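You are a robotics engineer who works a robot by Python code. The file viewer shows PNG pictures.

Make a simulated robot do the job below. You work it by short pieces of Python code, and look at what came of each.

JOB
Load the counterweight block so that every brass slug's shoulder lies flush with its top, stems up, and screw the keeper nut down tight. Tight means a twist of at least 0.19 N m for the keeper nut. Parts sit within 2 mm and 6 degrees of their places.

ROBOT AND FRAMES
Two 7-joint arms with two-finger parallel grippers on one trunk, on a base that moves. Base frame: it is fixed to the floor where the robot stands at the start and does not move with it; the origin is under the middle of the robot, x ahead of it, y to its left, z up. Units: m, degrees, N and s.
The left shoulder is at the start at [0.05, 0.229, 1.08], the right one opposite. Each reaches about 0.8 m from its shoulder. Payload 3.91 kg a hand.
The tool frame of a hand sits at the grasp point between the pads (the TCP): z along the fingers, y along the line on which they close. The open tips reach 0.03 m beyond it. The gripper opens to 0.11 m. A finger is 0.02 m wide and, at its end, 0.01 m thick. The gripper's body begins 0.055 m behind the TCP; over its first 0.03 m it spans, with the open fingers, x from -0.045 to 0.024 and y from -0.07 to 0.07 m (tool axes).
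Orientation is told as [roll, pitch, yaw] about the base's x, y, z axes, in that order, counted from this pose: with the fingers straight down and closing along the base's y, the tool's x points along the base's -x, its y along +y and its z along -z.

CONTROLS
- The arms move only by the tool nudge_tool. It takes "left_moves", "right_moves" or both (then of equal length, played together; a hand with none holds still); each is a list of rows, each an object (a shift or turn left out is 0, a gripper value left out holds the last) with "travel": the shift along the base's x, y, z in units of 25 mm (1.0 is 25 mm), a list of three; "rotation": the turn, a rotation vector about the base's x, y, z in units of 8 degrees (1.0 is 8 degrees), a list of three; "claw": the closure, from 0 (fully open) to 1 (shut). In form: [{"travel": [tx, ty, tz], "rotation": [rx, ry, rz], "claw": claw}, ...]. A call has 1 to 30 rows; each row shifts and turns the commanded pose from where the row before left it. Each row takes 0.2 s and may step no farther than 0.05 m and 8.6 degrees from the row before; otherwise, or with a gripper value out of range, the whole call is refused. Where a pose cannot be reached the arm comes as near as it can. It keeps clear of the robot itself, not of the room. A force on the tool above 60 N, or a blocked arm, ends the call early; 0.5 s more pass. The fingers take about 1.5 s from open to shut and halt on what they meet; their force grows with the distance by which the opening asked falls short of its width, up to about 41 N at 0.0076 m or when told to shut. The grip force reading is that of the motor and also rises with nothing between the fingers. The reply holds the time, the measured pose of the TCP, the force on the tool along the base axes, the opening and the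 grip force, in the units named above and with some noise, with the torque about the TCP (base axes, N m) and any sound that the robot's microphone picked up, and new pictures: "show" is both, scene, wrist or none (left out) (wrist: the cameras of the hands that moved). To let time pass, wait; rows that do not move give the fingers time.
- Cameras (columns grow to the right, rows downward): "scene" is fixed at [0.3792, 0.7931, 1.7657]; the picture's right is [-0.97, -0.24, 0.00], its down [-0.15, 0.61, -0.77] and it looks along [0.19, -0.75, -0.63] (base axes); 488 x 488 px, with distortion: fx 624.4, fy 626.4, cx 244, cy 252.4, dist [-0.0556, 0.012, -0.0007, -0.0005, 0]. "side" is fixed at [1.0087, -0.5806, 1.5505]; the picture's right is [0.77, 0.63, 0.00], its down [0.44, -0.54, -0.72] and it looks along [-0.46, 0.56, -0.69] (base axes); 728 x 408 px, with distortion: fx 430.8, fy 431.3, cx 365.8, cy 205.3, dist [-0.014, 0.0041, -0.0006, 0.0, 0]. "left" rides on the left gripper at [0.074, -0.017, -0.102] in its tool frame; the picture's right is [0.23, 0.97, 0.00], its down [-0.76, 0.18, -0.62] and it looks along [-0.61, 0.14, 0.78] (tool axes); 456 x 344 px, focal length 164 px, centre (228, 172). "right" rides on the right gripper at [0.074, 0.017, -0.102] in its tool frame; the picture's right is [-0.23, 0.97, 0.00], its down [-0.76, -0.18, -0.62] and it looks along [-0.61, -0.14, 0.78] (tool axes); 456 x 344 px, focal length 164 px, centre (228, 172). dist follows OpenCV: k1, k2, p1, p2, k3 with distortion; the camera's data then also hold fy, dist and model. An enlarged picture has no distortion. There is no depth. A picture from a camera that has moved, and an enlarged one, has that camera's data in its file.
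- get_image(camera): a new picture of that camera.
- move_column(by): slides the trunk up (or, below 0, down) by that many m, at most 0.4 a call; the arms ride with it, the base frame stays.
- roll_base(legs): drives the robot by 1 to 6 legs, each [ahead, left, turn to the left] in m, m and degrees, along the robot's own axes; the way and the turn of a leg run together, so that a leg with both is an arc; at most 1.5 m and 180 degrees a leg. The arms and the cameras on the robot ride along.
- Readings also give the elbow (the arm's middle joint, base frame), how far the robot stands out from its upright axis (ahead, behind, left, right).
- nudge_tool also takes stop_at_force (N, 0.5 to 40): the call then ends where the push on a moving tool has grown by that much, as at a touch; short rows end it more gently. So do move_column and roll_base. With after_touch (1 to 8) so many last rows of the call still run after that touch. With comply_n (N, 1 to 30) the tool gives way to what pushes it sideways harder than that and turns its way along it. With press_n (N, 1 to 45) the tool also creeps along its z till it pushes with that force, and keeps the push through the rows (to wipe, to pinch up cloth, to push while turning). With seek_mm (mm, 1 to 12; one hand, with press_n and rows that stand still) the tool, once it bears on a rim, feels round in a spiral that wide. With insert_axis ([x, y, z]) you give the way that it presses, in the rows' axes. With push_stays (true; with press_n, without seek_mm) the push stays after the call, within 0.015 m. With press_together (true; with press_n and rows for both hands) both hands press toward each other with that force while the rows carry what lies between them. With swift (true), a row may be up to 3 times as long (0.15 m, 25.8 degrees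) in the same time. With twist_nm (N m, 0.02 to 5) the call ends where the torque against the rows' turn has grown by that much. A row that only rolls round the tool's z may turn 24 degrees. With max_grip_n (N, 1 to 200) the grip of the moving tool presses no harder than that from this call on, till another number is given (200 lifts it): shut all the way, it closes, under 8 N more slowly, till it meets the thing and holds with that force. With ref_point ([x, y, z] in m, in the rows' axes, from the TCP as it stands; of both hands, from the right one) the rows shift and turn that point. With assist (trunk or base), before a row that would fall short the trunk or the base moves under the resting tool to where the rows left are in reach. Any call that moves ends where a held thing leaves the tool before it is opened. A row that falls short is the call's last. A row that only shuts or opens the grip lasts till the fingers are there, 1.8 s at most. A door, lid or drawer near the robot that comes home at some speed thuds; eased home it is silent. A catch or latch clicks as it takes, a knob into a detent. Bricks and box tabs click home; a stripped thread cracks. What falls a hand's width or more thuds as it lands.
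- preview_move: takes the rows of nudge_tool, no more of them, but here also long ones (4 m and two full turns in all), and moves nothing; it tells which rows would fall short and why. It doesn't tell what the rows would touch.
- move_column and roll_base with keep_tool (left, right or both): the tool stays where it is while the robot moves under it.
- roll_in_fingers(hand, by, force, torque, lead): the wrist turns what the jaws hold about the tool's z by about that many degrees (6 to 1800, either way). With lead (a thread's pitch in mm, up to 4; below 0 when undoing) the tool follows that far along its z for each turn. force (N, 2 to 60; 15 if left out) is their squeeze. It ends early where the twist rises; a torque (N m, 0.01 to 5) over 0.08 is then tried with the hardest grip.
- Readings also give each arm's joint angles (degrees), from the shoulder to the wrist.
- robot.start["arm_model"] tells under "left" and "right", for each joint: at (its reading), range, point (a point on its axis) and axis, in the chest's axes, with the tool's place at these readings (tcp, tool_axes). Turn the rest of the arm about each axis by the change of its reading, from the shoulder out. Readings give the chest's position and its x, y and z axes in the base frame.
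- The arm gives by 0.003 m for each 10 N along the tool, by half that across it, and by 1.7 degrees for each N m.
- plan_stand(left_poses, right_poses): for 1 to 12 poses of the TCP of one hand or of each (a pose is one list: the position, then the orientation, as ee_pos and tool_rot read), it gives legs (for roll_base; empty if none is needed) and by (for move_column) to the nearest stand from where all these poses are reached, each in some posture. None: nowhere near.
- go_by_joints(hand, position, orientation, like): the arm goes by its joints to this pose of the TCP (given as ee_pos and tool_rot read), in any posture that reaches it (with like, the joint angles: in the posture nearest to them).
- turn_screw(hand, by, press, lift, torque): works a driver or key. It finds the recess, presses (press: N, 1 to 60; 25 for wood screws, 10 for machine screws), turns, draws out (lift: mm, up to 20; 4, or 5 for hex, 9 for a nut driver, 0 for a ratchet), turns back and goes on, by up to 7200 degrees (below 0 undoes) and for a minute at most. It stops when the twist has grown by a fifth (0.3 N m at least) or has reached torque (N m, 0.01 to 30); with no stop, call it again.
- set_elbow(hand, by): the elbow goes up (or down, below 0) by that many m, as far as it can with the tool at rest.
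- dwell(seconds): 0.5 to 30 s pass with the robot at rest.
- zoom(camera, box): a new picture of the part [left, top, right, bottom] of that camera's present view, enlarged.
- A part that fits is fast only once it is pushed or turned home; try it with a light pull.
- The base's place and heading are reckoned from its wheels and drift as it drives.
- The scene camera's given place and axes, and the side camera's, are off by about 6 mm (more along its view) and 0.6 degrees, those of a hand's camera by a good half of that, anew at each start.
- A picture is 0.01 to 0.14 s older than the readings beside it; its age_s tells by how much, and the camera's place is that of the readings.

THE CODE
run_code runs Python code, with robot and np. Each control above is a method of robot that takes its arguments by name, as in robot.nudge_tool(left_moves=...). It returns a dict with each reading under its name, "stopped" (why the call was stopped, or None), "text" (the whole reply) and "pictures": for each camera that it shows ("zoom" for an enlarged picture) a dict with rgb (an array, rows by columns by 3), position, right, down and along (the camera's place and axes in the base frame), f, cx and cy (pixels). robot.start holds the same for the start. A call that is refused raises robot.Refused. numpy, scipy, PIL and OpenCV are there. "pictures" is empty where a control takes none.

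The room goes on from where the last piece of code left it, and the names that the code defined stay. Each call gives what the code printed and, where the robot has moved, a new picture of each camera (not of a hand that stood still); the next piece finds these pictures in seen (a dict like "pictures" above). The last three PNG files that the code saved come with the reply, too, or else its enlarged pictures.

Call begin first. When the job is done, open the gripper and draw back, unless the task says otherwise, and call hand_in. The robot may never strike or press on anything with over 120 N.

Request:
begin()

```text
The code runs in /workdir/runs/start0.
clock: 0.0
left_ee_pos: [0.3748, 0.1811, 1.1251]
left_tool_rot: [0.0, 0.0, 0.1]
left_wrist_force: [-0.4, 0.2, -0.2]
left_ft_torque: [-0.01, 0.02, -0.04]
left_grip_width: 0.11
left_grasp_force: 0.0
left_joint angles: [113.3, 43.1, -73.8, 104.7, -63.1, 115.2, -109.8]
left_elbow: [0.27, 0.429, 1.1789]
right_ee_pos: [0.524, -0.2425, 1.1119]
right_tool_rot: [0.1, 0.0, 0.0]
right_wrist_force: [0.3, 0.3, -0.2]
right_ft_torque: [0.01, 0.01, 0.02]
right_grip_width: 0.1102
right_grasp_force: 0.0
right_joint angles: [109.4, 35.3, -80.0, 69.8, -81.6, 115.2, -142.3]
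right_elbow: [0.3008, -0.3936, 1.1719]
trunk travel left (down, up): [-0.3, 0.203]
robot x, y, heading: [-0.0004, 0.0016, -0.0]
stands out: [0.572, 0.295, 0.494, 0.459]
chest position: [0.0004, -0.0009, 1.0792]
chest axes: [[1.0, 0.0, 0.0], [0.0, 1.0, 0.0], [0.0, 0.0, 1.0]]
at 0 s; pictures: scene, right, left, side
```

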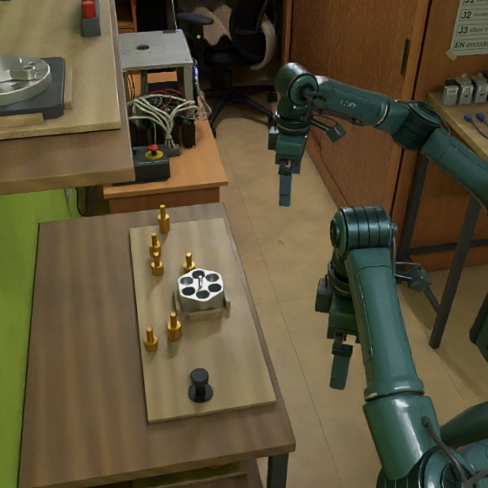

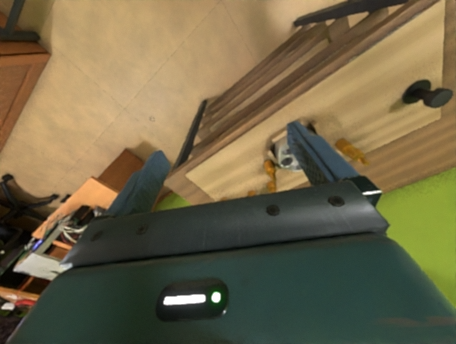

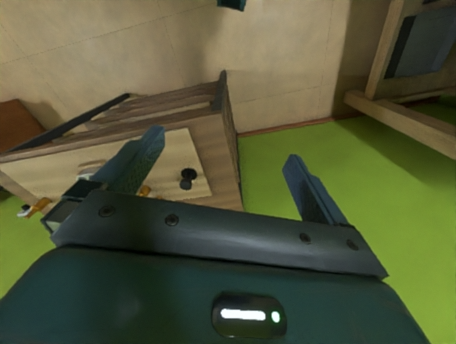

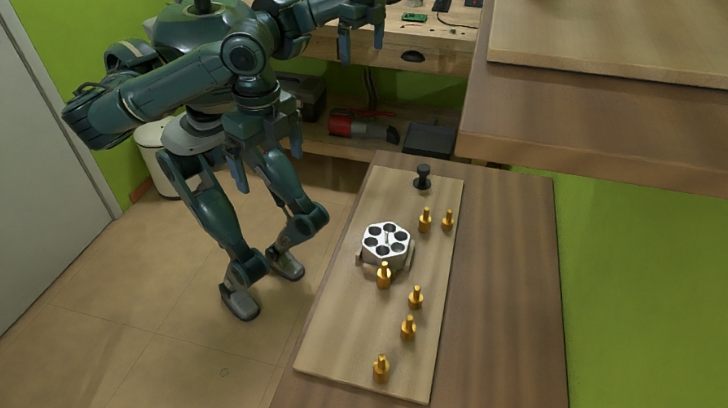

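```python
import numpy as np
from PIL import Image
print(robot.start.keys())
print(robot.start['arm_model'])
for k,v in robot.start['pictures'].items():
    print(k,{a:b for a,b in v.items() if a!='rgb'})
z1=robot.zoom(camera='scene',box=[130,190,260,320])
z2=robot.zoom(camera='side',box=[340,190,470,320])
z3=robot.zoom(camera='scene',box=[130,290,260,420])
for z in (z1,z2,z3):
    print({a:b for a,b in z['pictures']['zoom'].items() if a!='rgb'}, z['pictures']['zoom']['rgb'].shape)
```

```text
dict_keys(['stopped', 'text', 'clock', 'left_ee_pos', 'left_tool_rot', 'left_wrist_force', 'left_ft_torque', 'left_grip_width', 'left_grasp_force', 'left_joint angles', 'left_elbow', 'right_ee_pos', 'right_tool_rot', 'right_wrist_force', 'right_ft_torque', 'right_grip_width', 'right_grasp_force', 'right_joint angles', 'right_elbow', 'trunk travel left (down, up)', 'robot x, y, heading', 'stands out', 'chest position', 'chest axes', 'pictures', 'arm_model'])
{'left': {'at': [113.28, 43.09, -73.82, 104.65, -63.08, 115.16, -109.76], 'range': [[-66.0, 170.0], [-23.0, 147.0], [-147.0, 147.0], [2.0, 144.0], [-164.0, 164.0], [-115.0, 115.0], [-172.0, 172.0]], 'point': [[0.05, 0.1646, 0.0], [0.05, 0.229, 0.0], [0.1124, 0.2925, 0.0268], [0.2678, 0.4268, 0.0998], [0.3127, 0.3547, 0.1488], [0.3753, 0.181, 0.2357], [0.3753, 0.181, 0.1807]], 'axis': [[0.0, -1.0, 0.0], [-0.3953, 0.0, 0.9186], [-0.6708, -0.6832, -0.2886], [0.5545, -0.2035, -0.8069], [-0.3069, 0.8513, -0.4256], [0.9408, 0.3391, -0.0001], [-0.0001, 0.0005, 1.0]], 'slides': [False, False, False, False, False, False, False], 'tcp': [0.3753, 0.181, 0.0457], 'tool_axes': [[-1.0, -0.0011, -0.0001], [-0.0011, 1.0, -0.0005], [0.0001, -0.0005, -1.0]]}, 'right': {'at': [109.41, 35.31, -79.96, 69.76, -81.61, 115.16, -142.26], 'range': [[-66.0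, 170.0], [-23.0, 147.0], [-147.0, 147.0], [2.0, 144.0], [-164.0, 164.0], [-115.0, 115.0], [-172.0, 172.0]], 'point': [[0.05, -0.1646, 0.0], [0.05, -0.229, 0.0], [0.1216, -0.2828, 0.0252], [0.2982, -0.3921, 0.0911], [0.378, -0.3553, 0.1346], [0.524, -0.2423, 0.2214], [0.524, -0.2423, 0.1664]], 'axis': [[0.0, -1.0, 0.0], [0.3323, 0.0, -0.9432], [0.7697, -0.578, 0.2711], [-0.4222, -0.1422, 0.8953], [0.7156, 0.554, 0.4254], [-0.6121, 0.7907, 0.0], [0.0002, 0.0002, -1.0]], 'slides': [False, False, False, False, False, False, False], 'tcp': [0.524, -0.2423, 0.0314], 'tool_axes': [[-1.0, -0.0001, -0.0002], [-0.0001, 1.0, 0.0002], [0.0002, 0.0002, -1.0]]}}
scene {'position': array([0.3792, 0.7931, 1.7657]), 'right': array([-0.9709, -0.2396,  0.    ]), 'down': array([-0.1515,  0.6138, -0.7748]), 'along': array([ 0.1856, -0.7522, -0.6322]), 'f': 624.4, 'cx': 244.0, 'cy': 252.4, 'fy': 626.4, 'dist': array([-0.0556,  0.012 , -0.0007, -0.0005,  0.    ]), 'model': 'radial', 'age_s': 0.028}
right {'position': array([ 0.4509, -0.2245,  1.213 ]), 'right': array([2.274e-01, 9.738e-01, 9.000e-04]), 'down': array([ 0.7616, -0.1784,  0.6231]), 'along': array([ 0.6069, -0.141 , -0.7821]), 'f': 163.8, 'cx': 228.0, 'cy': 172.0, 'age_s': 0.039}
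left {'position': array([0.3006, 0.1634, 1.226 ]), 'right': array([-2.276e-01,  9.738e-01, -8.000e-04]), 'down': array([0.7609, 0.1783, 0.624 ]), 'along': array([ 0.6077,  0.1414, -0.7815]), 'f': 163.8, 'cx': 228.0, 'cy': 172.0, 'age_s': 0.033}
side {'position': array([ 1.0087, -0.5806,  1.5505]), 'right': array([0.7736, 0.6337, 0.    ]), 'down': array([ 0.4395, -0.5365, -0.7205]), 'along': array([-0.4565,  0.5573, -0.6935]), 'f': 430.8, 'cx': 365.8, 'cy': 205.3, 'fy': 431.3, 'dist': array([-0.014 ,  0.0041, -0.0006,  0.    ,  0.    ]), 'model': 'radial', 'age_s': 0.032}
{'position': array([0.3792, 0.7931, 1.7657]), 'right': array([-0.9709, -0.2396,  0.    ]), 'down': array([-0.1515,  0.6138, -0.7748]), 'along': array([ 0.1856, -0.7522, -0.6322]), 'f': 2337.7, 'cx': 427.8, 'cy': 234.1, 'age_s': 0.028} (488, 488, 3)
{'position': array([ 1.0087, -0.5806,  1.5505]), 'right': array([0.7736, 0.6337, 0.    ]), 'down': array([ 0.4395, -0.5365, -0.7205]), 'along': array([-0.4565,  0.5573, -0.6935]), 'f': 1353.3, 'cx': 240.5, 'cy': 47.8, 'age_s': 0.032} (409, 728, 3)
{'position': array([0.3792, 0.7931, 1.7657]), 'right': array([-0.9709, -0.2396,  0.    ]), 'down': array([-0.1515,  0.6138, -0.7748]), 'along': array([ 0.1856, -0.7522, -0.6322]), 'f': 2331.6, 'cx': 427.9, 'cy': -140.0, 'age_s': 0.028} (488, 488, 3)
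at 0 s; pictures: 002_zoom.png, 003_zoom.png, 004_zoom.png
```

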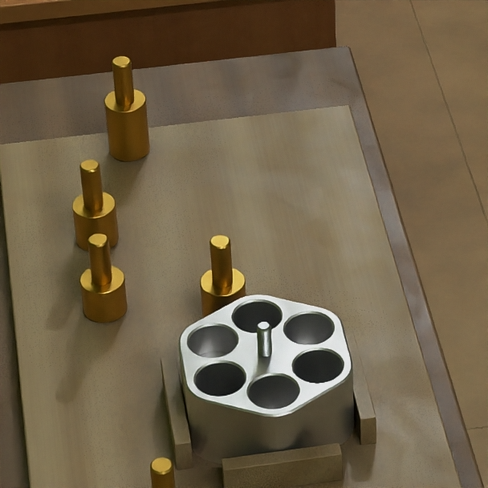

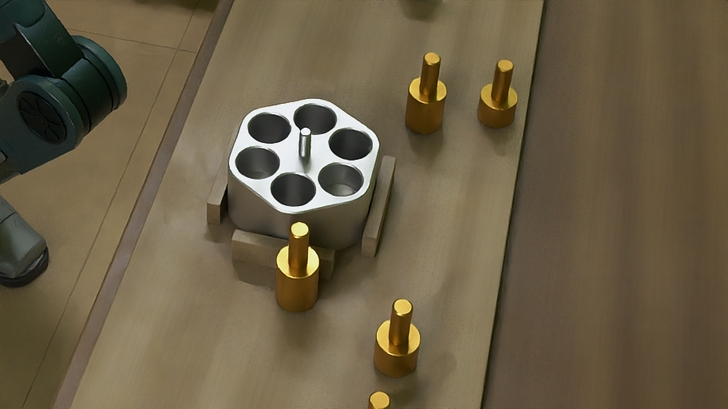

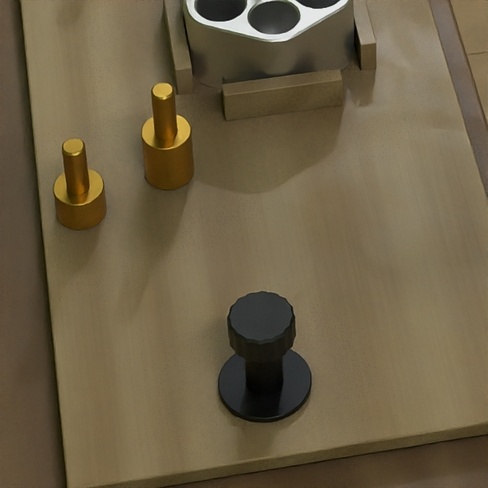

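```python
import cv2
Z={}
def zm(name,cam,box):
    z=robot.zoom(camera=cam,box=box)['pictures']['zoom']
    Z[name]=z
    return z
def up(name,s=2):
    im=Image.fromarray(Z[name]['rgb'].astype(np.uint8))
    im=im.resize((im.width*s,im.height*s),Image.LANCZOS); im.save(name+'.png')
def ray(c,u,v):
    if 'dist' in c and c.get('dist') is not None and 'fy' in c:
        K=np.array([[c['f'],0,c['cx']],[0,c['fy'],c['cy']],[0,0,1.]])
        p=cv2.undistortPoints(np.array([[[u,v]]],float),K,np.array(c['dist'],float))[0,0]
        x,y=p
    else:
        x=(u-c['cx'])/c['f']; y=(v-c['cy'])/c['f']
    d=np.array(c['along'])+x*np.array(c['right'])+y*np.array(c['down'])
    return np.array(c['position'],float),d/np.linalg.norm(d)
def proj(c,P):
    d=np.array(P,float)-np.array(c['position'])
    x=d@np.array(c['right']);y=d@np.array(c['down']);z=d@np.array(c['along'])
    x=x/z;y=y/z
    if 'dist' in c and 'fy' in c:
        k1,k2,p1,p2,k3=c['dist'];r2=x*x+y*y
        f=1+k1*r2+k2*r2*r2
        xd=x*f+2*p1*x*y+p2*(r2+2*x*x); yd=y*f+p1*(r2+2*y*y)+2*p2*x*y
        return np.array([c['f']*xd+c['cx'],c['fy']*yd+c['cy']]).T
    return np.array([c['f']*x+c['cx'],c['f']*y+c['cy']]).T
def tri(*rs):
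    A=np.zeros((3,3));b=np.zeros(3)
    for o,d in rs:
        M=np.eye(3)-np.outer(d,d);A+=M;b+=M@o
    P=np.linalg.solve(A,b)
    return P,[float(np.linalg.norm(np.cross(P-o,d))) for o,d in rs]
def onz(c,u,v,z):
    o,d=ray(c,u,v);return o+d*(z-o[2])/d[2]
Z['a']=z1['pictures']['zoom'];Z['b']=z2['pictures']['zoom'];Z['c']=z3['pictures']['zoom']
print('stud',tri(ray(Z['a'],264,325),ray(Z['b'],305,131)))
print('s1',tri(ray(Z['a'],220,241),ray(Z['b'],299,229)))
print('s2',tri(ray(Z['a'],98,240),ray(Z['b'],402,306)))
print('s3',tri(ray(Z['a'],90,165),ray(Z['b'],379,399)))
print('s5',tri(ray(Z['c'],162,91),ray(Z['b'],432,58)))
print('s6',tri(ray(Z['c'],73,147),ray(Z['b'],505,65)))
zm('blk_sc','scene',[160,255,241,336]);up('blk_sc')
zm('blk_si','side',[326,212,447,280]);up('blk_si')
zm('nut_si','side',[365,145,486,213]);up('nut_si')
```

```text
stud (array([ 0.68556583, -0.11068792,  0.92882508]), [0.00798701746438295, 0.007987017464382833])
s1 (array([ 0.7301363 , -0.17379027,  0.92863202]), [0.008601721519141901, 0.00860172151914197])
s2 (array([ 0.80289389, -0.17168975,  0.91592603]), [0.009068716311467386, 0.009068716311467287])
s3 (array([ 0.82898452, -0.23139997,  0.92090374]), [0.009372495370066656, 0.009372495370066687])
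s5 (array([ 7.06987036e-01, -1.35932412e-04,  9.22689366e-01]), [0.007609688036820192, 0.007609688036820207])
s6 (array([0.7423653 , 0.03726494, 0.91017197]), [0.007570247452795767, 0.007570247452795815])
at 0 s; pictures: blk_sc.png, blk_si.png, nut_si.png
```

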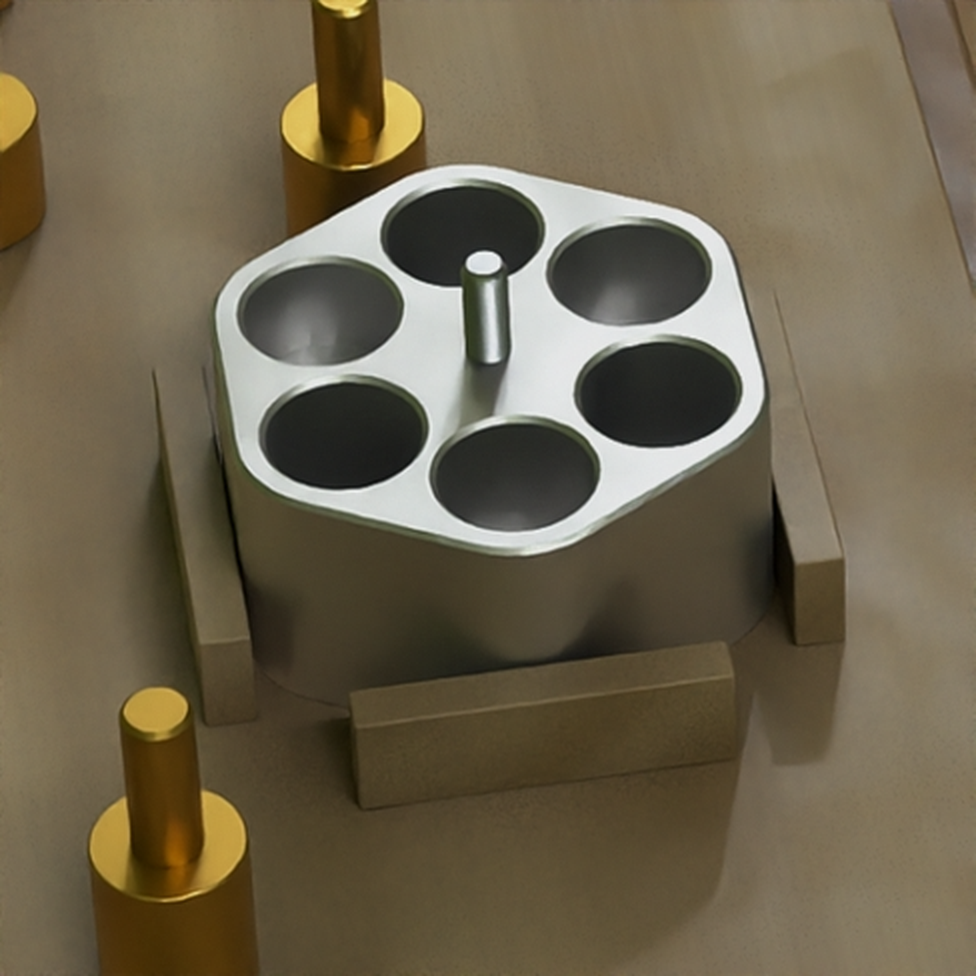

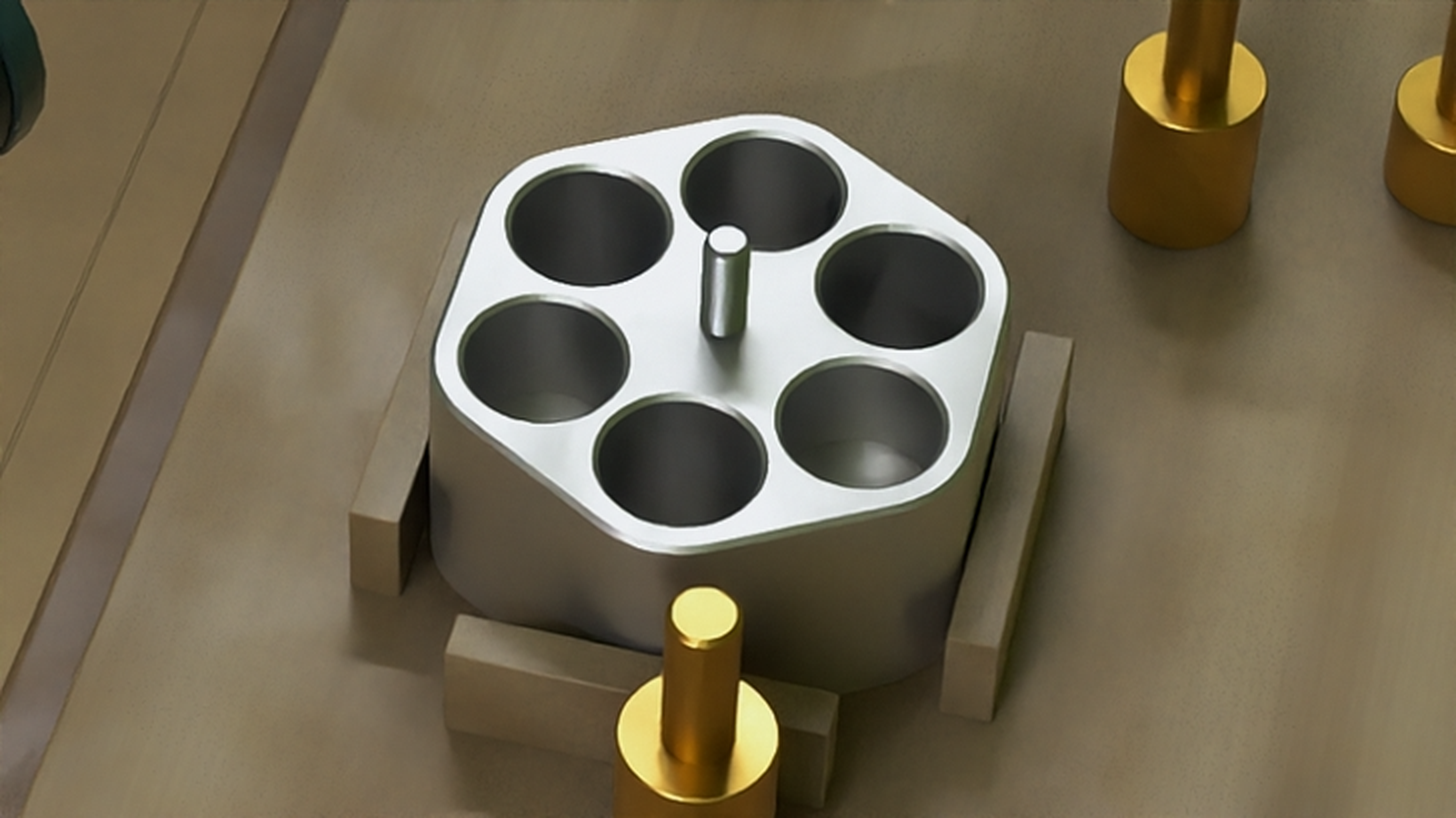

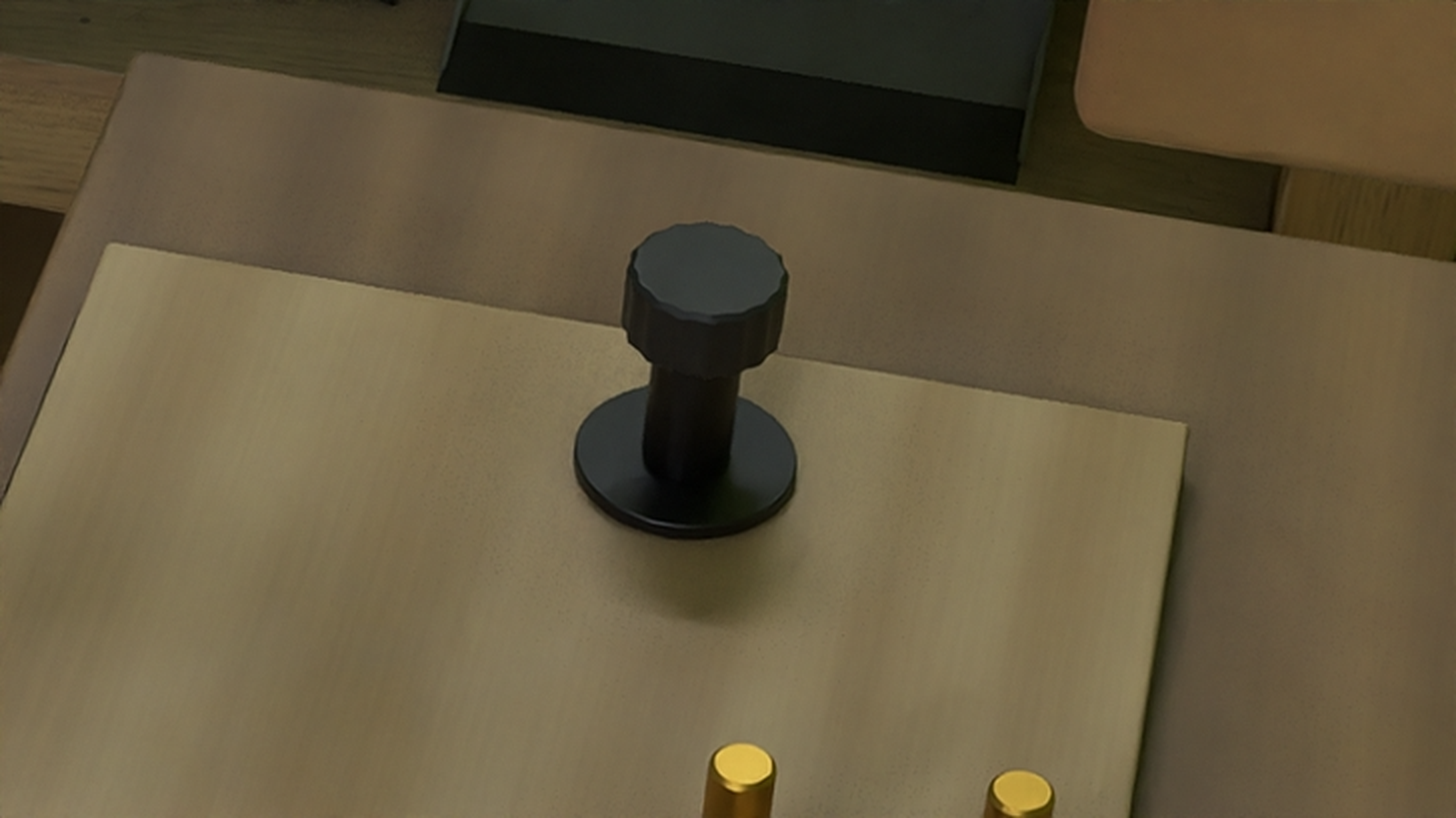

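```python
S=robot.start['pictures']
sc,si=S['scene'],S['side']
for z in [1.1,1.2,1.25,1.3,1.35,1.4]:
    print(z,'scene',onz(sc,133,168,z).round(3),onz(sc,113,0,z).round(3),onz(sc,0,184,z).round(3),'side',onz(si,458,133,z).round(3),onz(si,483,0,z).round(3),onz(si,728,165,z).round(3))
print('table')
for z in [0.84,0.85]:
    print([onz(sc,u,v,z).round(3) for u,v in [(222,203),(295,446),(39,223),(20,487)]])
    print([onz(si,u,v,z).round(3) for u,v in [(376,151),(553,177),(270,408),(568,408)]])
print('board')
for z in [0.86]:
    print([onz(sc,u,v,z).round(3) for u,v in [(223,218),(276,401),(148,422),(129,229)]])
    print([onz(si,u,v,z).round(3) for u,v in [(373,166),(463,180),(429,403),(293,368)]])
Image.fromarray(sc['rgb'].astype(np.uint8)).resize((976,976),Image.LANCZOS).save('sc.png')
Image.fromarray(si['rgb'].astype(np.uint8)).resize((1456,816),Image.LANCZOS).save('si.png')
```

```text
1.1 scene [ 0.857 -0.207  1.1  ] [ 1.331 -1.206  1.1  ] [ 1.091 -0.09   1.1  ] side [0.722 0.035 1.1  ] [0.422 0.691 1.1  ] [1.122 0.243 1.1  ]
1.2 scene [ 0.786 -0.057  1.2  ] [ 1.188 -0.905  1.2  ] [0.984 0.043 1.2  ] side [ 0.786 -0.101  1.2  ] [0.552 0.408 1.2  ] [1.097 0.06  1.2  ]
1.25 scene [0.75  0.019 1.25 ] [ 1.117 -0.755  1.25 ] [0.931 0.109 1.25 ] side [ 0.817 -0.17   1.25 ] [0.617 0.267 1.25 ] [ 1.084 -0.031  1.25 ]
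1.3 scene [0.714 0.094 1.3  ] [ 1.045 -0.605  1.3  ] [0.877 0.176 1.3  ] side [ 0.849 -0.238  1.3  ] [0.683 0.126 1.3  ] [ 1.072 -0.123  1.3  ]
1.35 scene [0.678 0.169 1.35 ] [ 0.974 -0.455  1.35 ] [0.824 0.242 1.35 ] side [ 0.881 -0.306  1.35 ] [ 0.748 -0.015  1.35 ] [ 1.059 -0.214  1.35 ]
1.4 scene [0.642 0.244 1.4  ] [ 0.902 -0.305  1.4  ] [0.77  0.308 1.4  ] side [ 0.913 -0.375  1.4  ] [ 0.813 -0.156  1.4  ] [ 1.047 -0.305  1.4  ]
table
[array([ 0.755, -0.491,  0.84 ]), array([0.441, 0.177, 0.84 ]), array([ 1.177, -0.298,  0.84 ]), array([0.86 , 0.362, 0.84 ])]
[array([0.427, 0.174, 0.84 ]), array([0.846, 0.374, 0.84 ]), array([ 0.719, -0.469,  0.84 ]), array([ 1.089, -0.167,  0.84 ])]
[array([ 0.751, -0.477,  0.85 ]), array([0.441, 0.184, 0.85 ]), array([ 1.168, -0.286,  0.85 ]), array([0.855, 0.367, 0.85 ])]
[array([0.435, 0.163, 0.85 ]), array([0.848, 0.361, 0.85 ]), array([ 0.723, -0.47 ,  0.85 ]), array([ 1.088, -0.172,  0.85 ])]
board
[array([ 0.727, -0.402,  0.86 ]), array([0.49 , 0.107, 0.86 ]), array([0.695, 0.204, 0.86 ]), array([ 0.935, -0.304,  0.86 ])]
[array([0.477, 0.098, 0.86 ]), array([0.683, 0.195, 0.86 ]), array([ 0.914, -0.309,  0.86 ]), array([ 0.708, -0.404,  0.86 ])]
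at 0 s; pictures: sc.png, si.png
```

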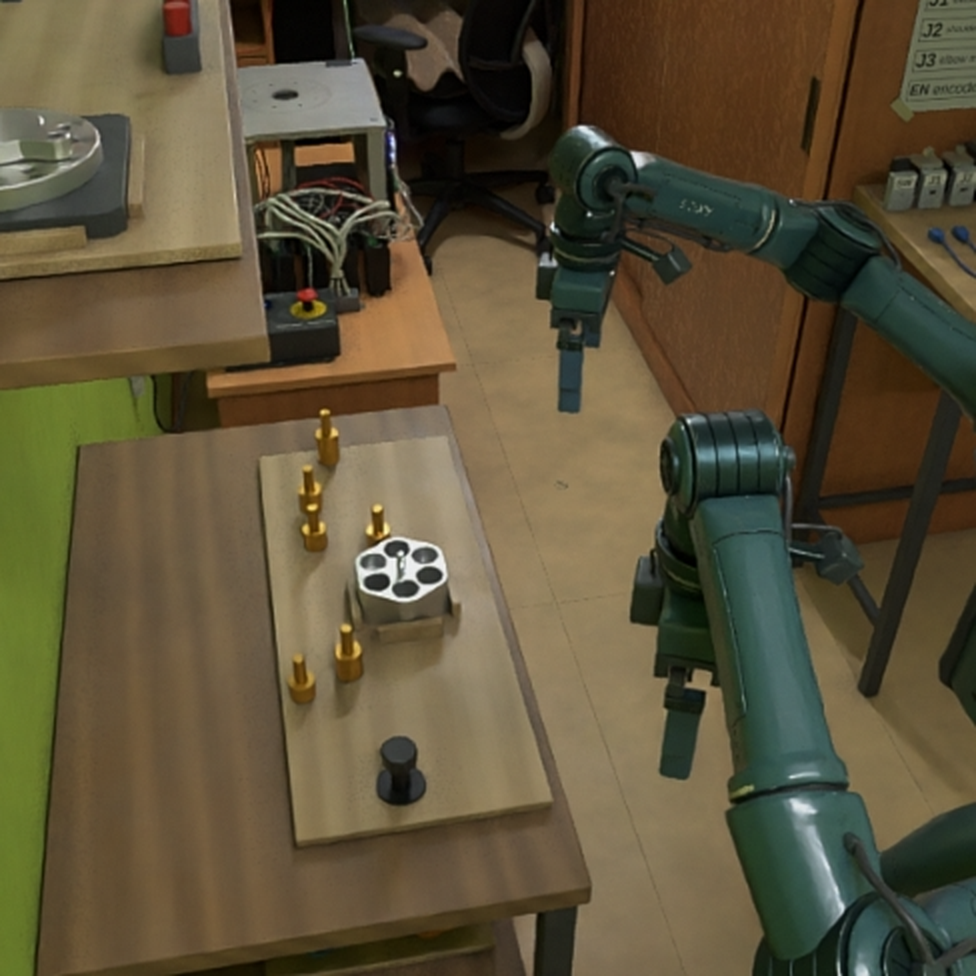

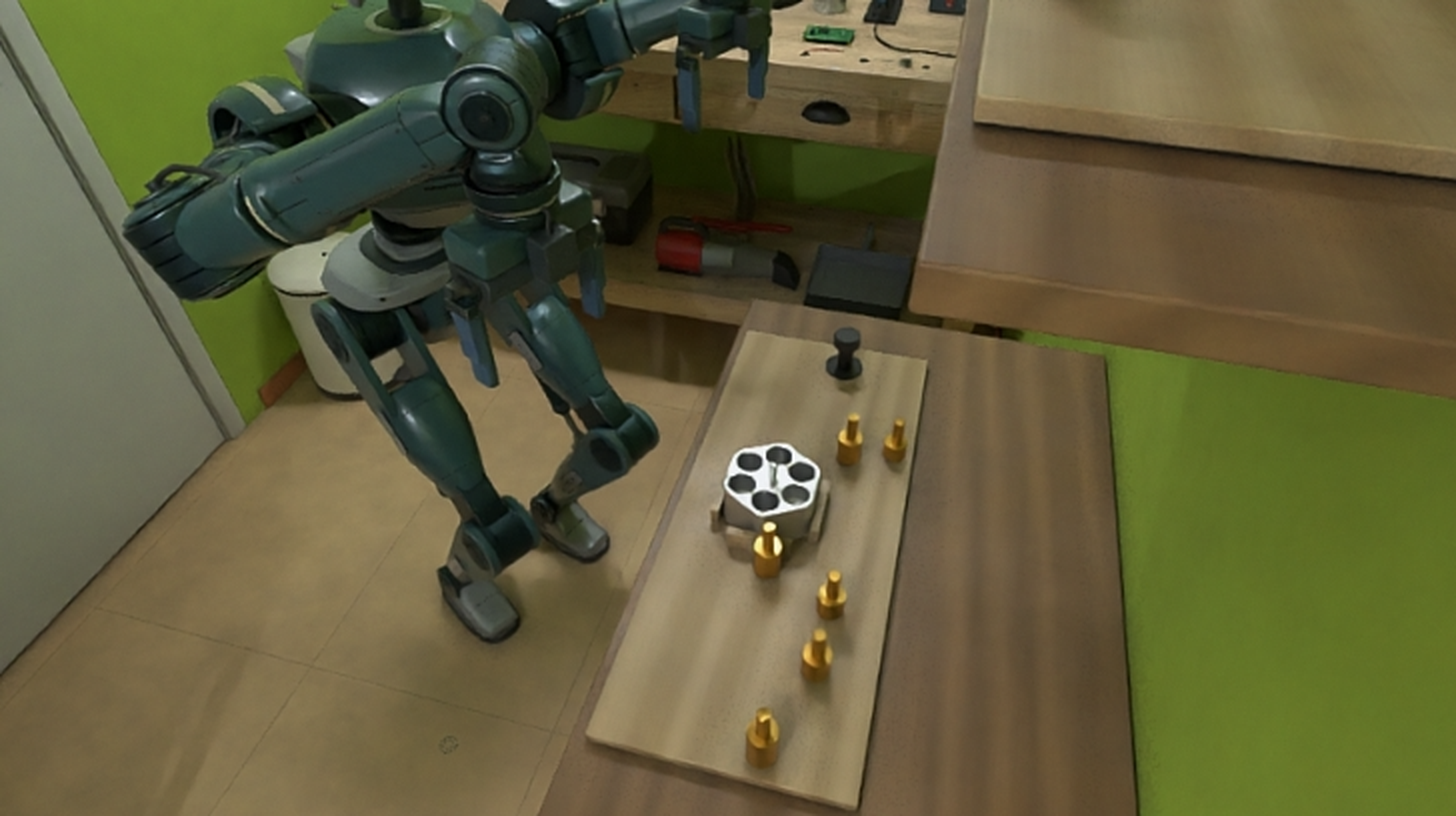

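```python
zm('sA_si','side',[335,255,456,323]);up('sA_si')
zm('sB_si','side',[335,316,456,384]);up('sB_si')
zm('sC_si','side',[375,185,496,253]);up('sC_si')
```

```text
at 0 s; pictures: sA_si.png, sB_si.png, sC_si.png
```

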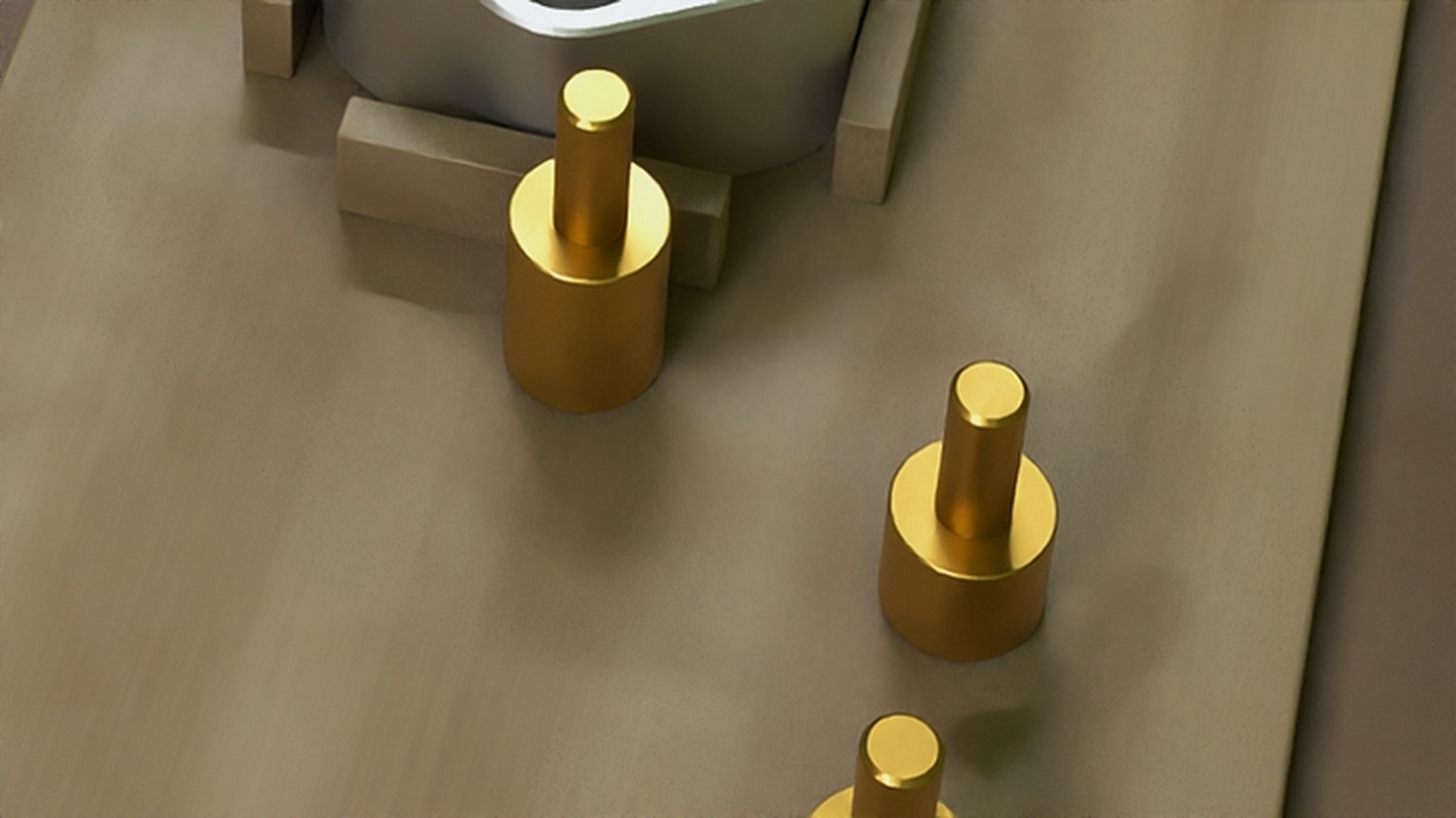

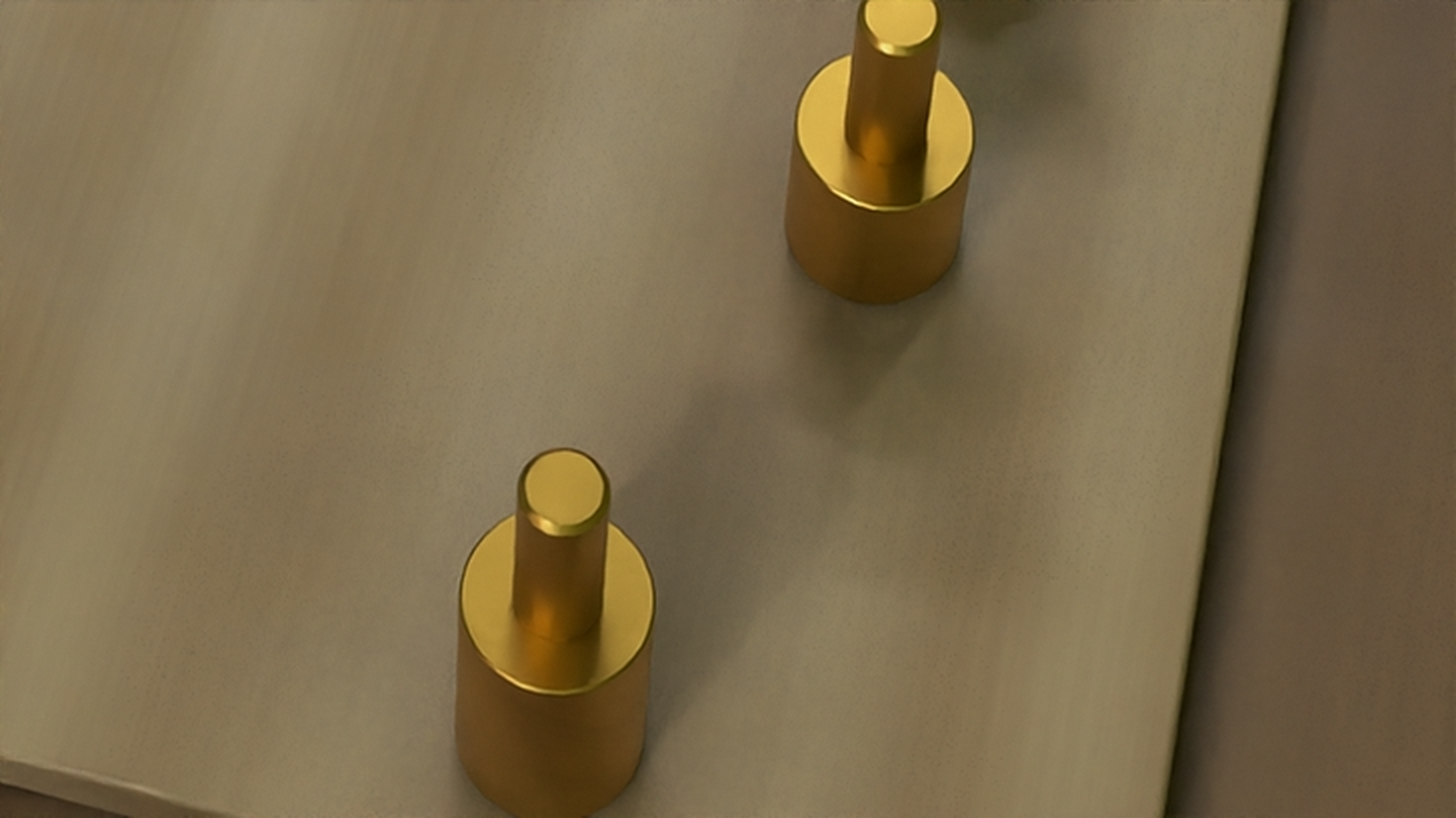

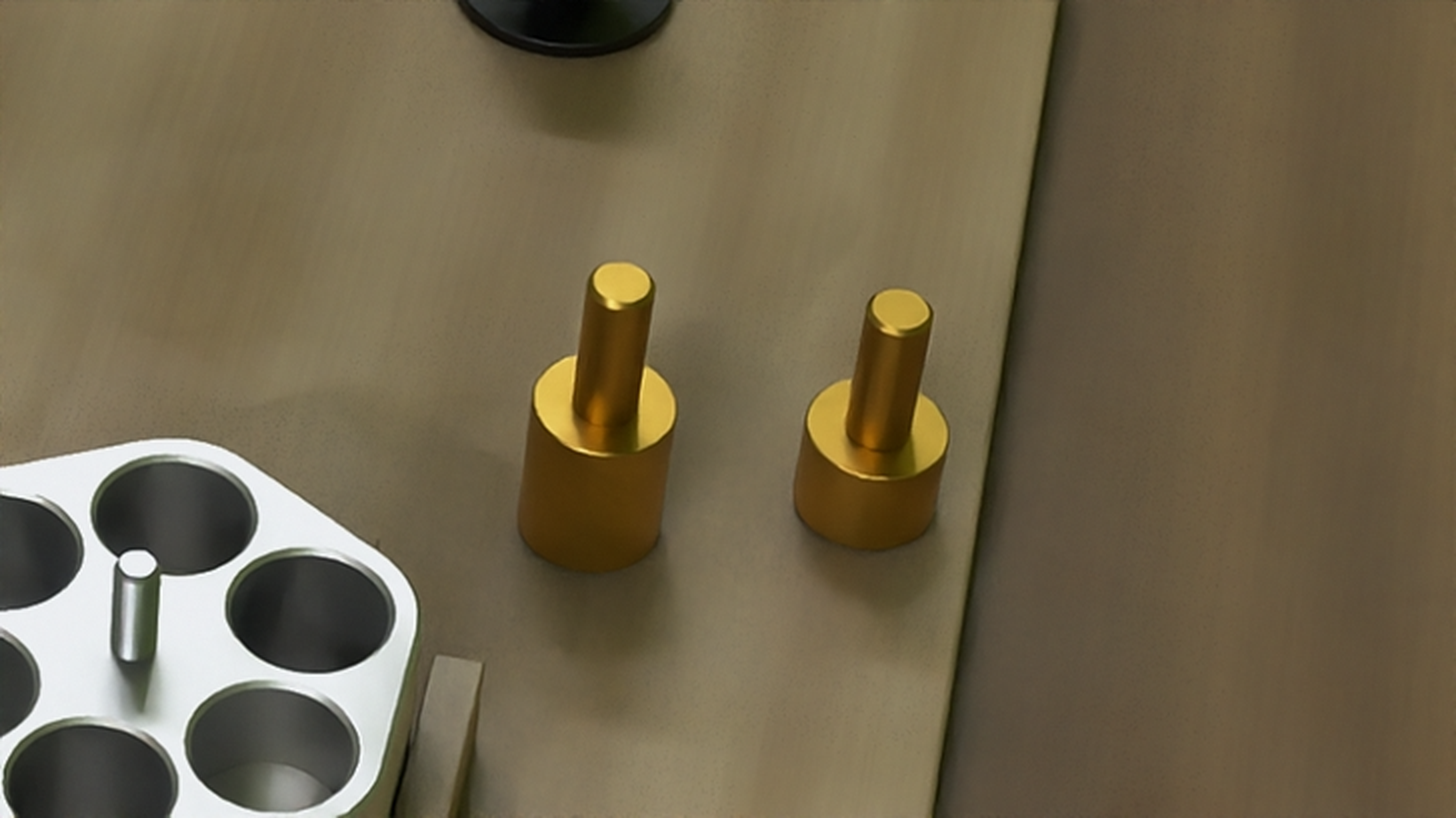

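```python
zm('sA_sc','scene',[130,200,211,281]);up('sA_sc')
zm('sC_sc','scene',[125,290,206,371]);up('sC_sc')
zm('nut_sc','scene',[160,345,241,426]);up('nut_sc')
```

```text
at 0 s; pictures: sA_sc.png, sC_sc.png, nut_sc.png
```

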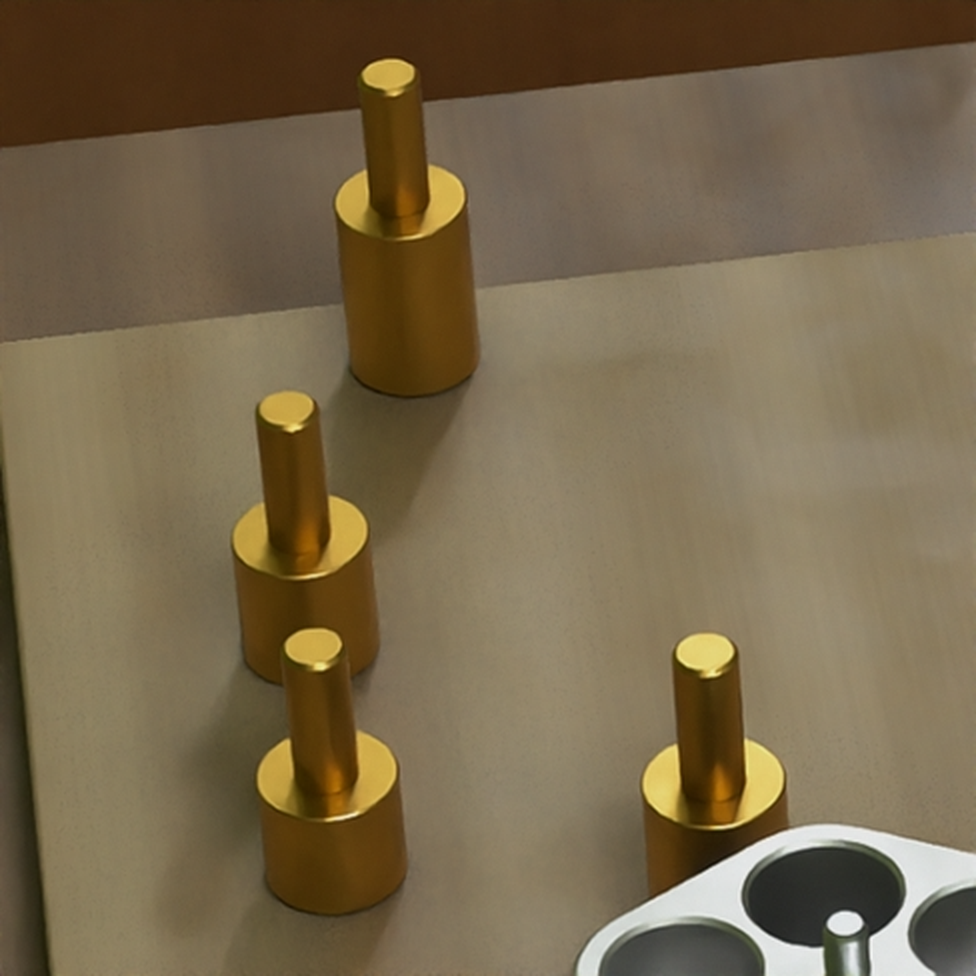

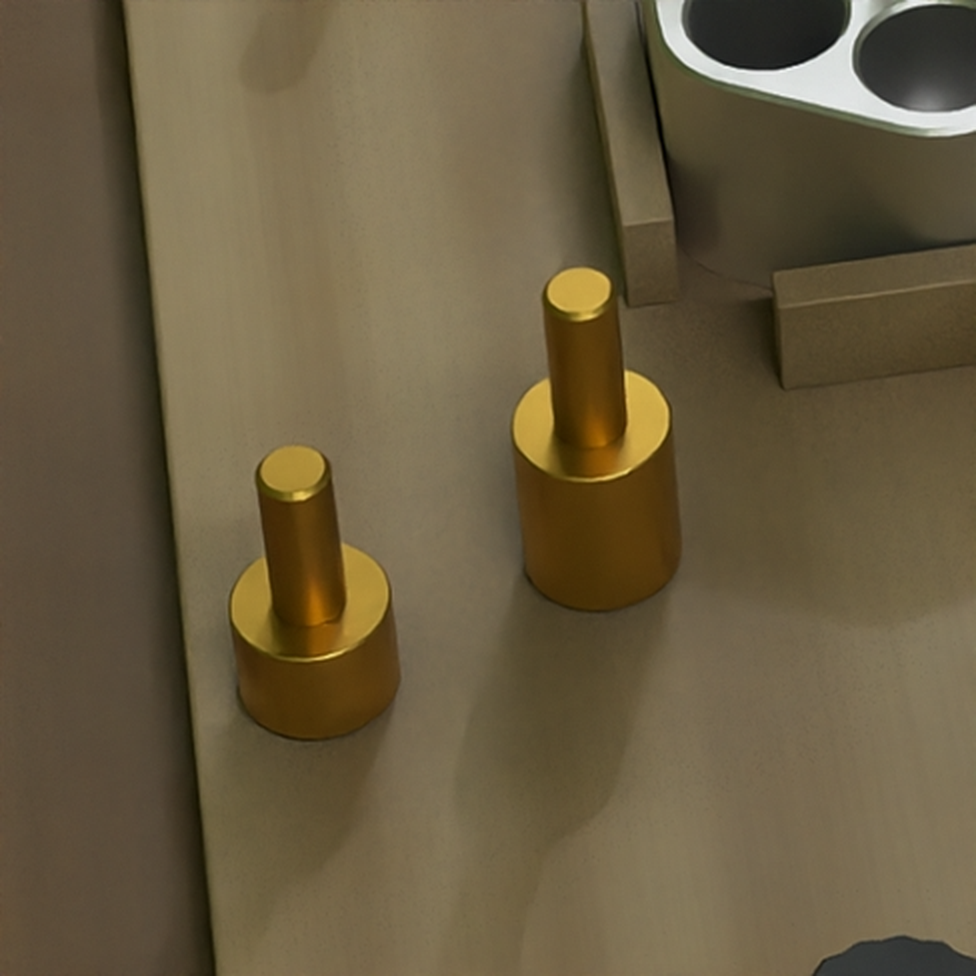

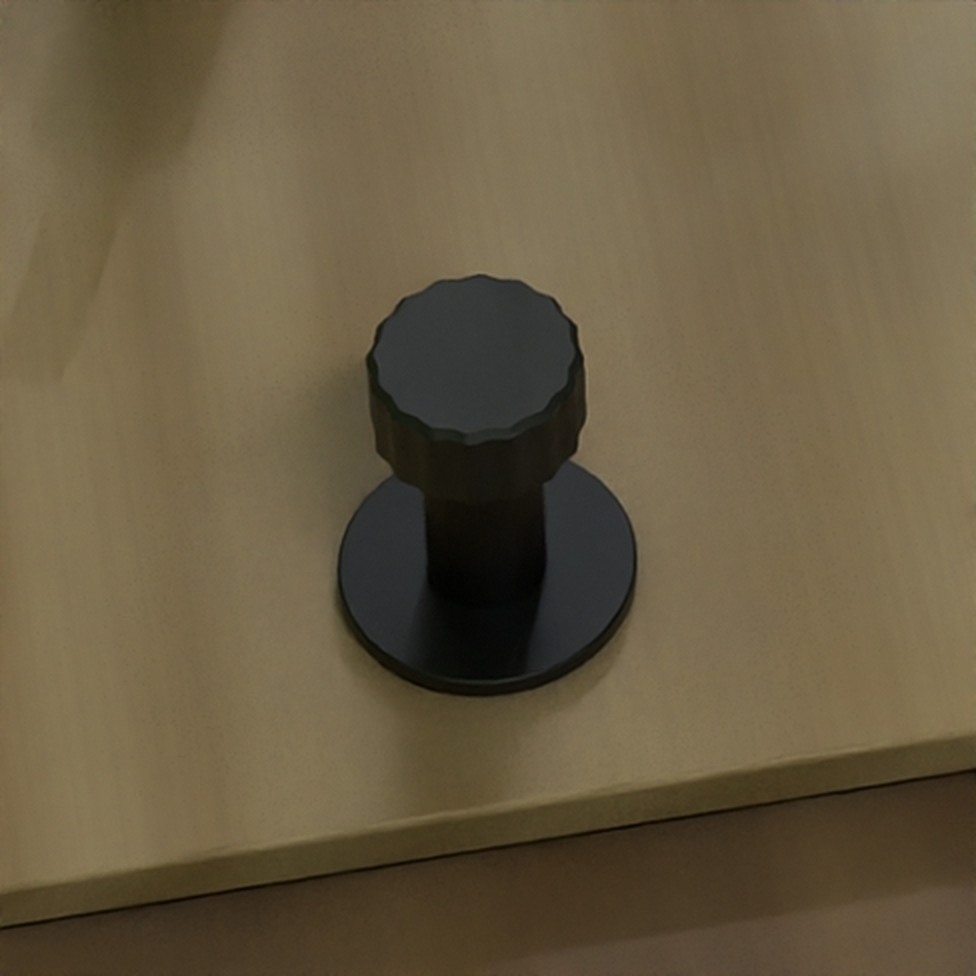

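```python
from scipy.optimize import least_squares
from scipy.spatial.transform import Rotation as Rot
obs={
'stud':[('blk_si',727,240),('blk_sc',484,263)],
'studb':[('blk_si',724,326),('blk_sc',488,351)],
'A':[('blk_si',764,189),('blk_sc',515,473)],
'B':[('blk_si',899,286),('blk_sc',344,431)],
'C':[('blk_si',862,422),('blk_sc',320,310)],
'D':[('blk_si',680,459),('blk_sc',463,232)],
'E':[('blk_si',544,358),('blk_sc',629,270)],
'F':[('blk_si',589,224),('blk_sc',658,390)],
's1t':[('sA_si',596,95),('sA_sc',706,652)],'s1s':[('sA_si',590,217),('sA_sc',714,783)],
's2t':[('sA_si',990,390),('sA_sc',313,646)],'s2s':[('sA_si',973,508),('sA_sc',328,773)],
's3t':[('sA_si',902,746),('sA_sc',287,408)],'s3s':[('sB_si',885,131),('sA_sc',301,536)],
's4t':[('sB_si',563,487),('sA_sc',389,74)],'s4s':[('sB_si',558,601),('sA_sc',401,200)],
's5t':[('sC_si',622,283),('sC_sc',579,291)],'s5s':[('sC_si',605,403),('sC_sc',592,424)],
's6t':[('sC_si',900,309),('sC_sc',294,469)],'s6s':[('sC_si',877,428),('sC_sc',310,601)],
'nt':[('nut_si',708,270),('nut_sc',475,355)],'nf':[('nut_si',685,457),('nut_sc',487,564)]}
def adj(c,p):
    R=Rot.from_rotvec(p[3:6]).as_matrix()
    d=dict(c);d['position']=np.array(c['position'])+p[:3]
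    for k in('right','down','along'):d[k]=R@np.array(c[k])
    return d
names=list(obs)
P0=np.array([tri(*[ray(Z[n],u/2,v/2) for n,u,v in obs[k]])[0] for k in names])
def res(x):
    r=[];P=x[12:].reshape(-1,3)
    for i,k in enumerate(names):
        for n,u,v in obs[k]:
            c=adj(Z[n],x[:6] if n.endswith('si') else x[6:12])
            r+=list((proj(c,P[i])-np.array([u/2,v/2]))/0.7)
    for o in(0,6):
        r+=list(x[o:o+3]/0.005)+list(x[o+3:o+6]/np.radians(0.5))
    D=dict(zip(names,P))
    for s in range(1,7): r+=list((D[f's{s}t']-D[f's{s}s'])[:2]/0.0002)
    r+=list((D['nt']-D['nf'])[:2]/0.0002)
    zs=np.array([D[k][2] for k in 'ABCDEF']);r+=list((zs-zs.mean())/0.0001)
    return np.array(r)
so=least_squares(res,np.r_[np.zeros(12),P0.ravel()])
print(so.x[:12].round(4),np.abs(so.fun).max())
PT=dict(zip(names,so.x[12:].reshape(-1,3)))
for k,v in PT.items():print(k,v.round(4))
csi,csc=so.x[:6],so.x[6:12]
# body lengths: front bottom edge
for s,(n,u,v,ul,ur,vs) in {1:('sA_si',582,413,509,671,217),2:('sA_si',962,660,889,1057,508),3:('sB_si',874,303,796,975,131),4:('sA_sc',414,396,335,467,200),5:('sC_sc',603,610,512,672,424),6:('sC_sc',319,739,230,391,601)}.items():
    c=adj(Z[n],csi if n.endswith('si') else csc);C=PT[f's{s}s']
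    dia=np.linalg.norm(onz(c,ul/2,vs/2,C[2])-onz(c,ur/2,vs/2,C[2]))
    o,d=ray(c,u/2,v/2)
    zs=np.linspace(0.84,0.88,401);ds=[np.linalg.norm((o+d*(z-o[2])/d[2]-C)[:2]) for z in zs]
    zb=zs[np.argmin(np.abs(np.array(ds)-dia/2+0.0003))]
    print(s,'dia',round(dia,4),'zb',round(zb,4),'len',round(C[2]-zb,4),'stem',round(PT[f's{s}t'][2]-C[2],4))
```

```text
[ 0.0014  0.0008 -0.0008  0.0072  0.0018  0.0028 -0.0014 -0.0008  0.0008
 -0.0015  0.0048 -0.0102] 1.1726690955491654
stud [ 0.6771 -0.1088  0.9314]
studb [ 0.6774 -0.1091  0.9111]
A [ 0.6641 -0.0805  0.9117]
B [ 0.6949 -0.0838  0.9117]
C [ 0.7079 -0.1118  0.9117]
D [ 0.6899 -0.1369  0.9117]
E [ 0.6594 -0.134   0.9117]
F [ 0.6464 -0.1058  0.9117]
s1t [ 0.7212 -0.1722  0.9313]
s1s [ 0.7213 -0.1722  0.9012]
s2t [ 0.7944 -0.1712  0.9194]
s2s [ 0.7944 -0.1713  0.8896]
s3t [ 0.8203 -0.2309  0.9236]
s3s [ 0.8204 -0.231   0.8932]
s4t [ 0.8306 -0.3208  0.9357]
s4s [ 0.8308 -0.3208  0.9055]
s5t [0.6987 0.0012 0.9269]
s5s [0.6987 0.0012 0.8971]
s6t [0.7342 0.0379 0.9151]
s6s [0.7342 0.0379 0.8851]
nt [0.6113 0.1222 0.9171]
nf [0.6114 0.1221 0.8692]
1 dia 0.0254 zb 0.8665 len 0.0347 stem 0.0301
2 dia 0.0255 zb 0.8673 len 0.0223 stem 0.0299
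3 dia 0.0256 zb 0.8671 len 0.0261 stem 0.0304
4 dia 0.0257 zb 0.8482 len 0.0573 stem 0.0302
5 dia 0.0257 zb 0.8669 len 0.0302 stem 0.0298
6 dia 0.0256 zb 0.8665 len 0.0186 stem 0.03
at 0 s; pictures: none, as the robot has not moved
```

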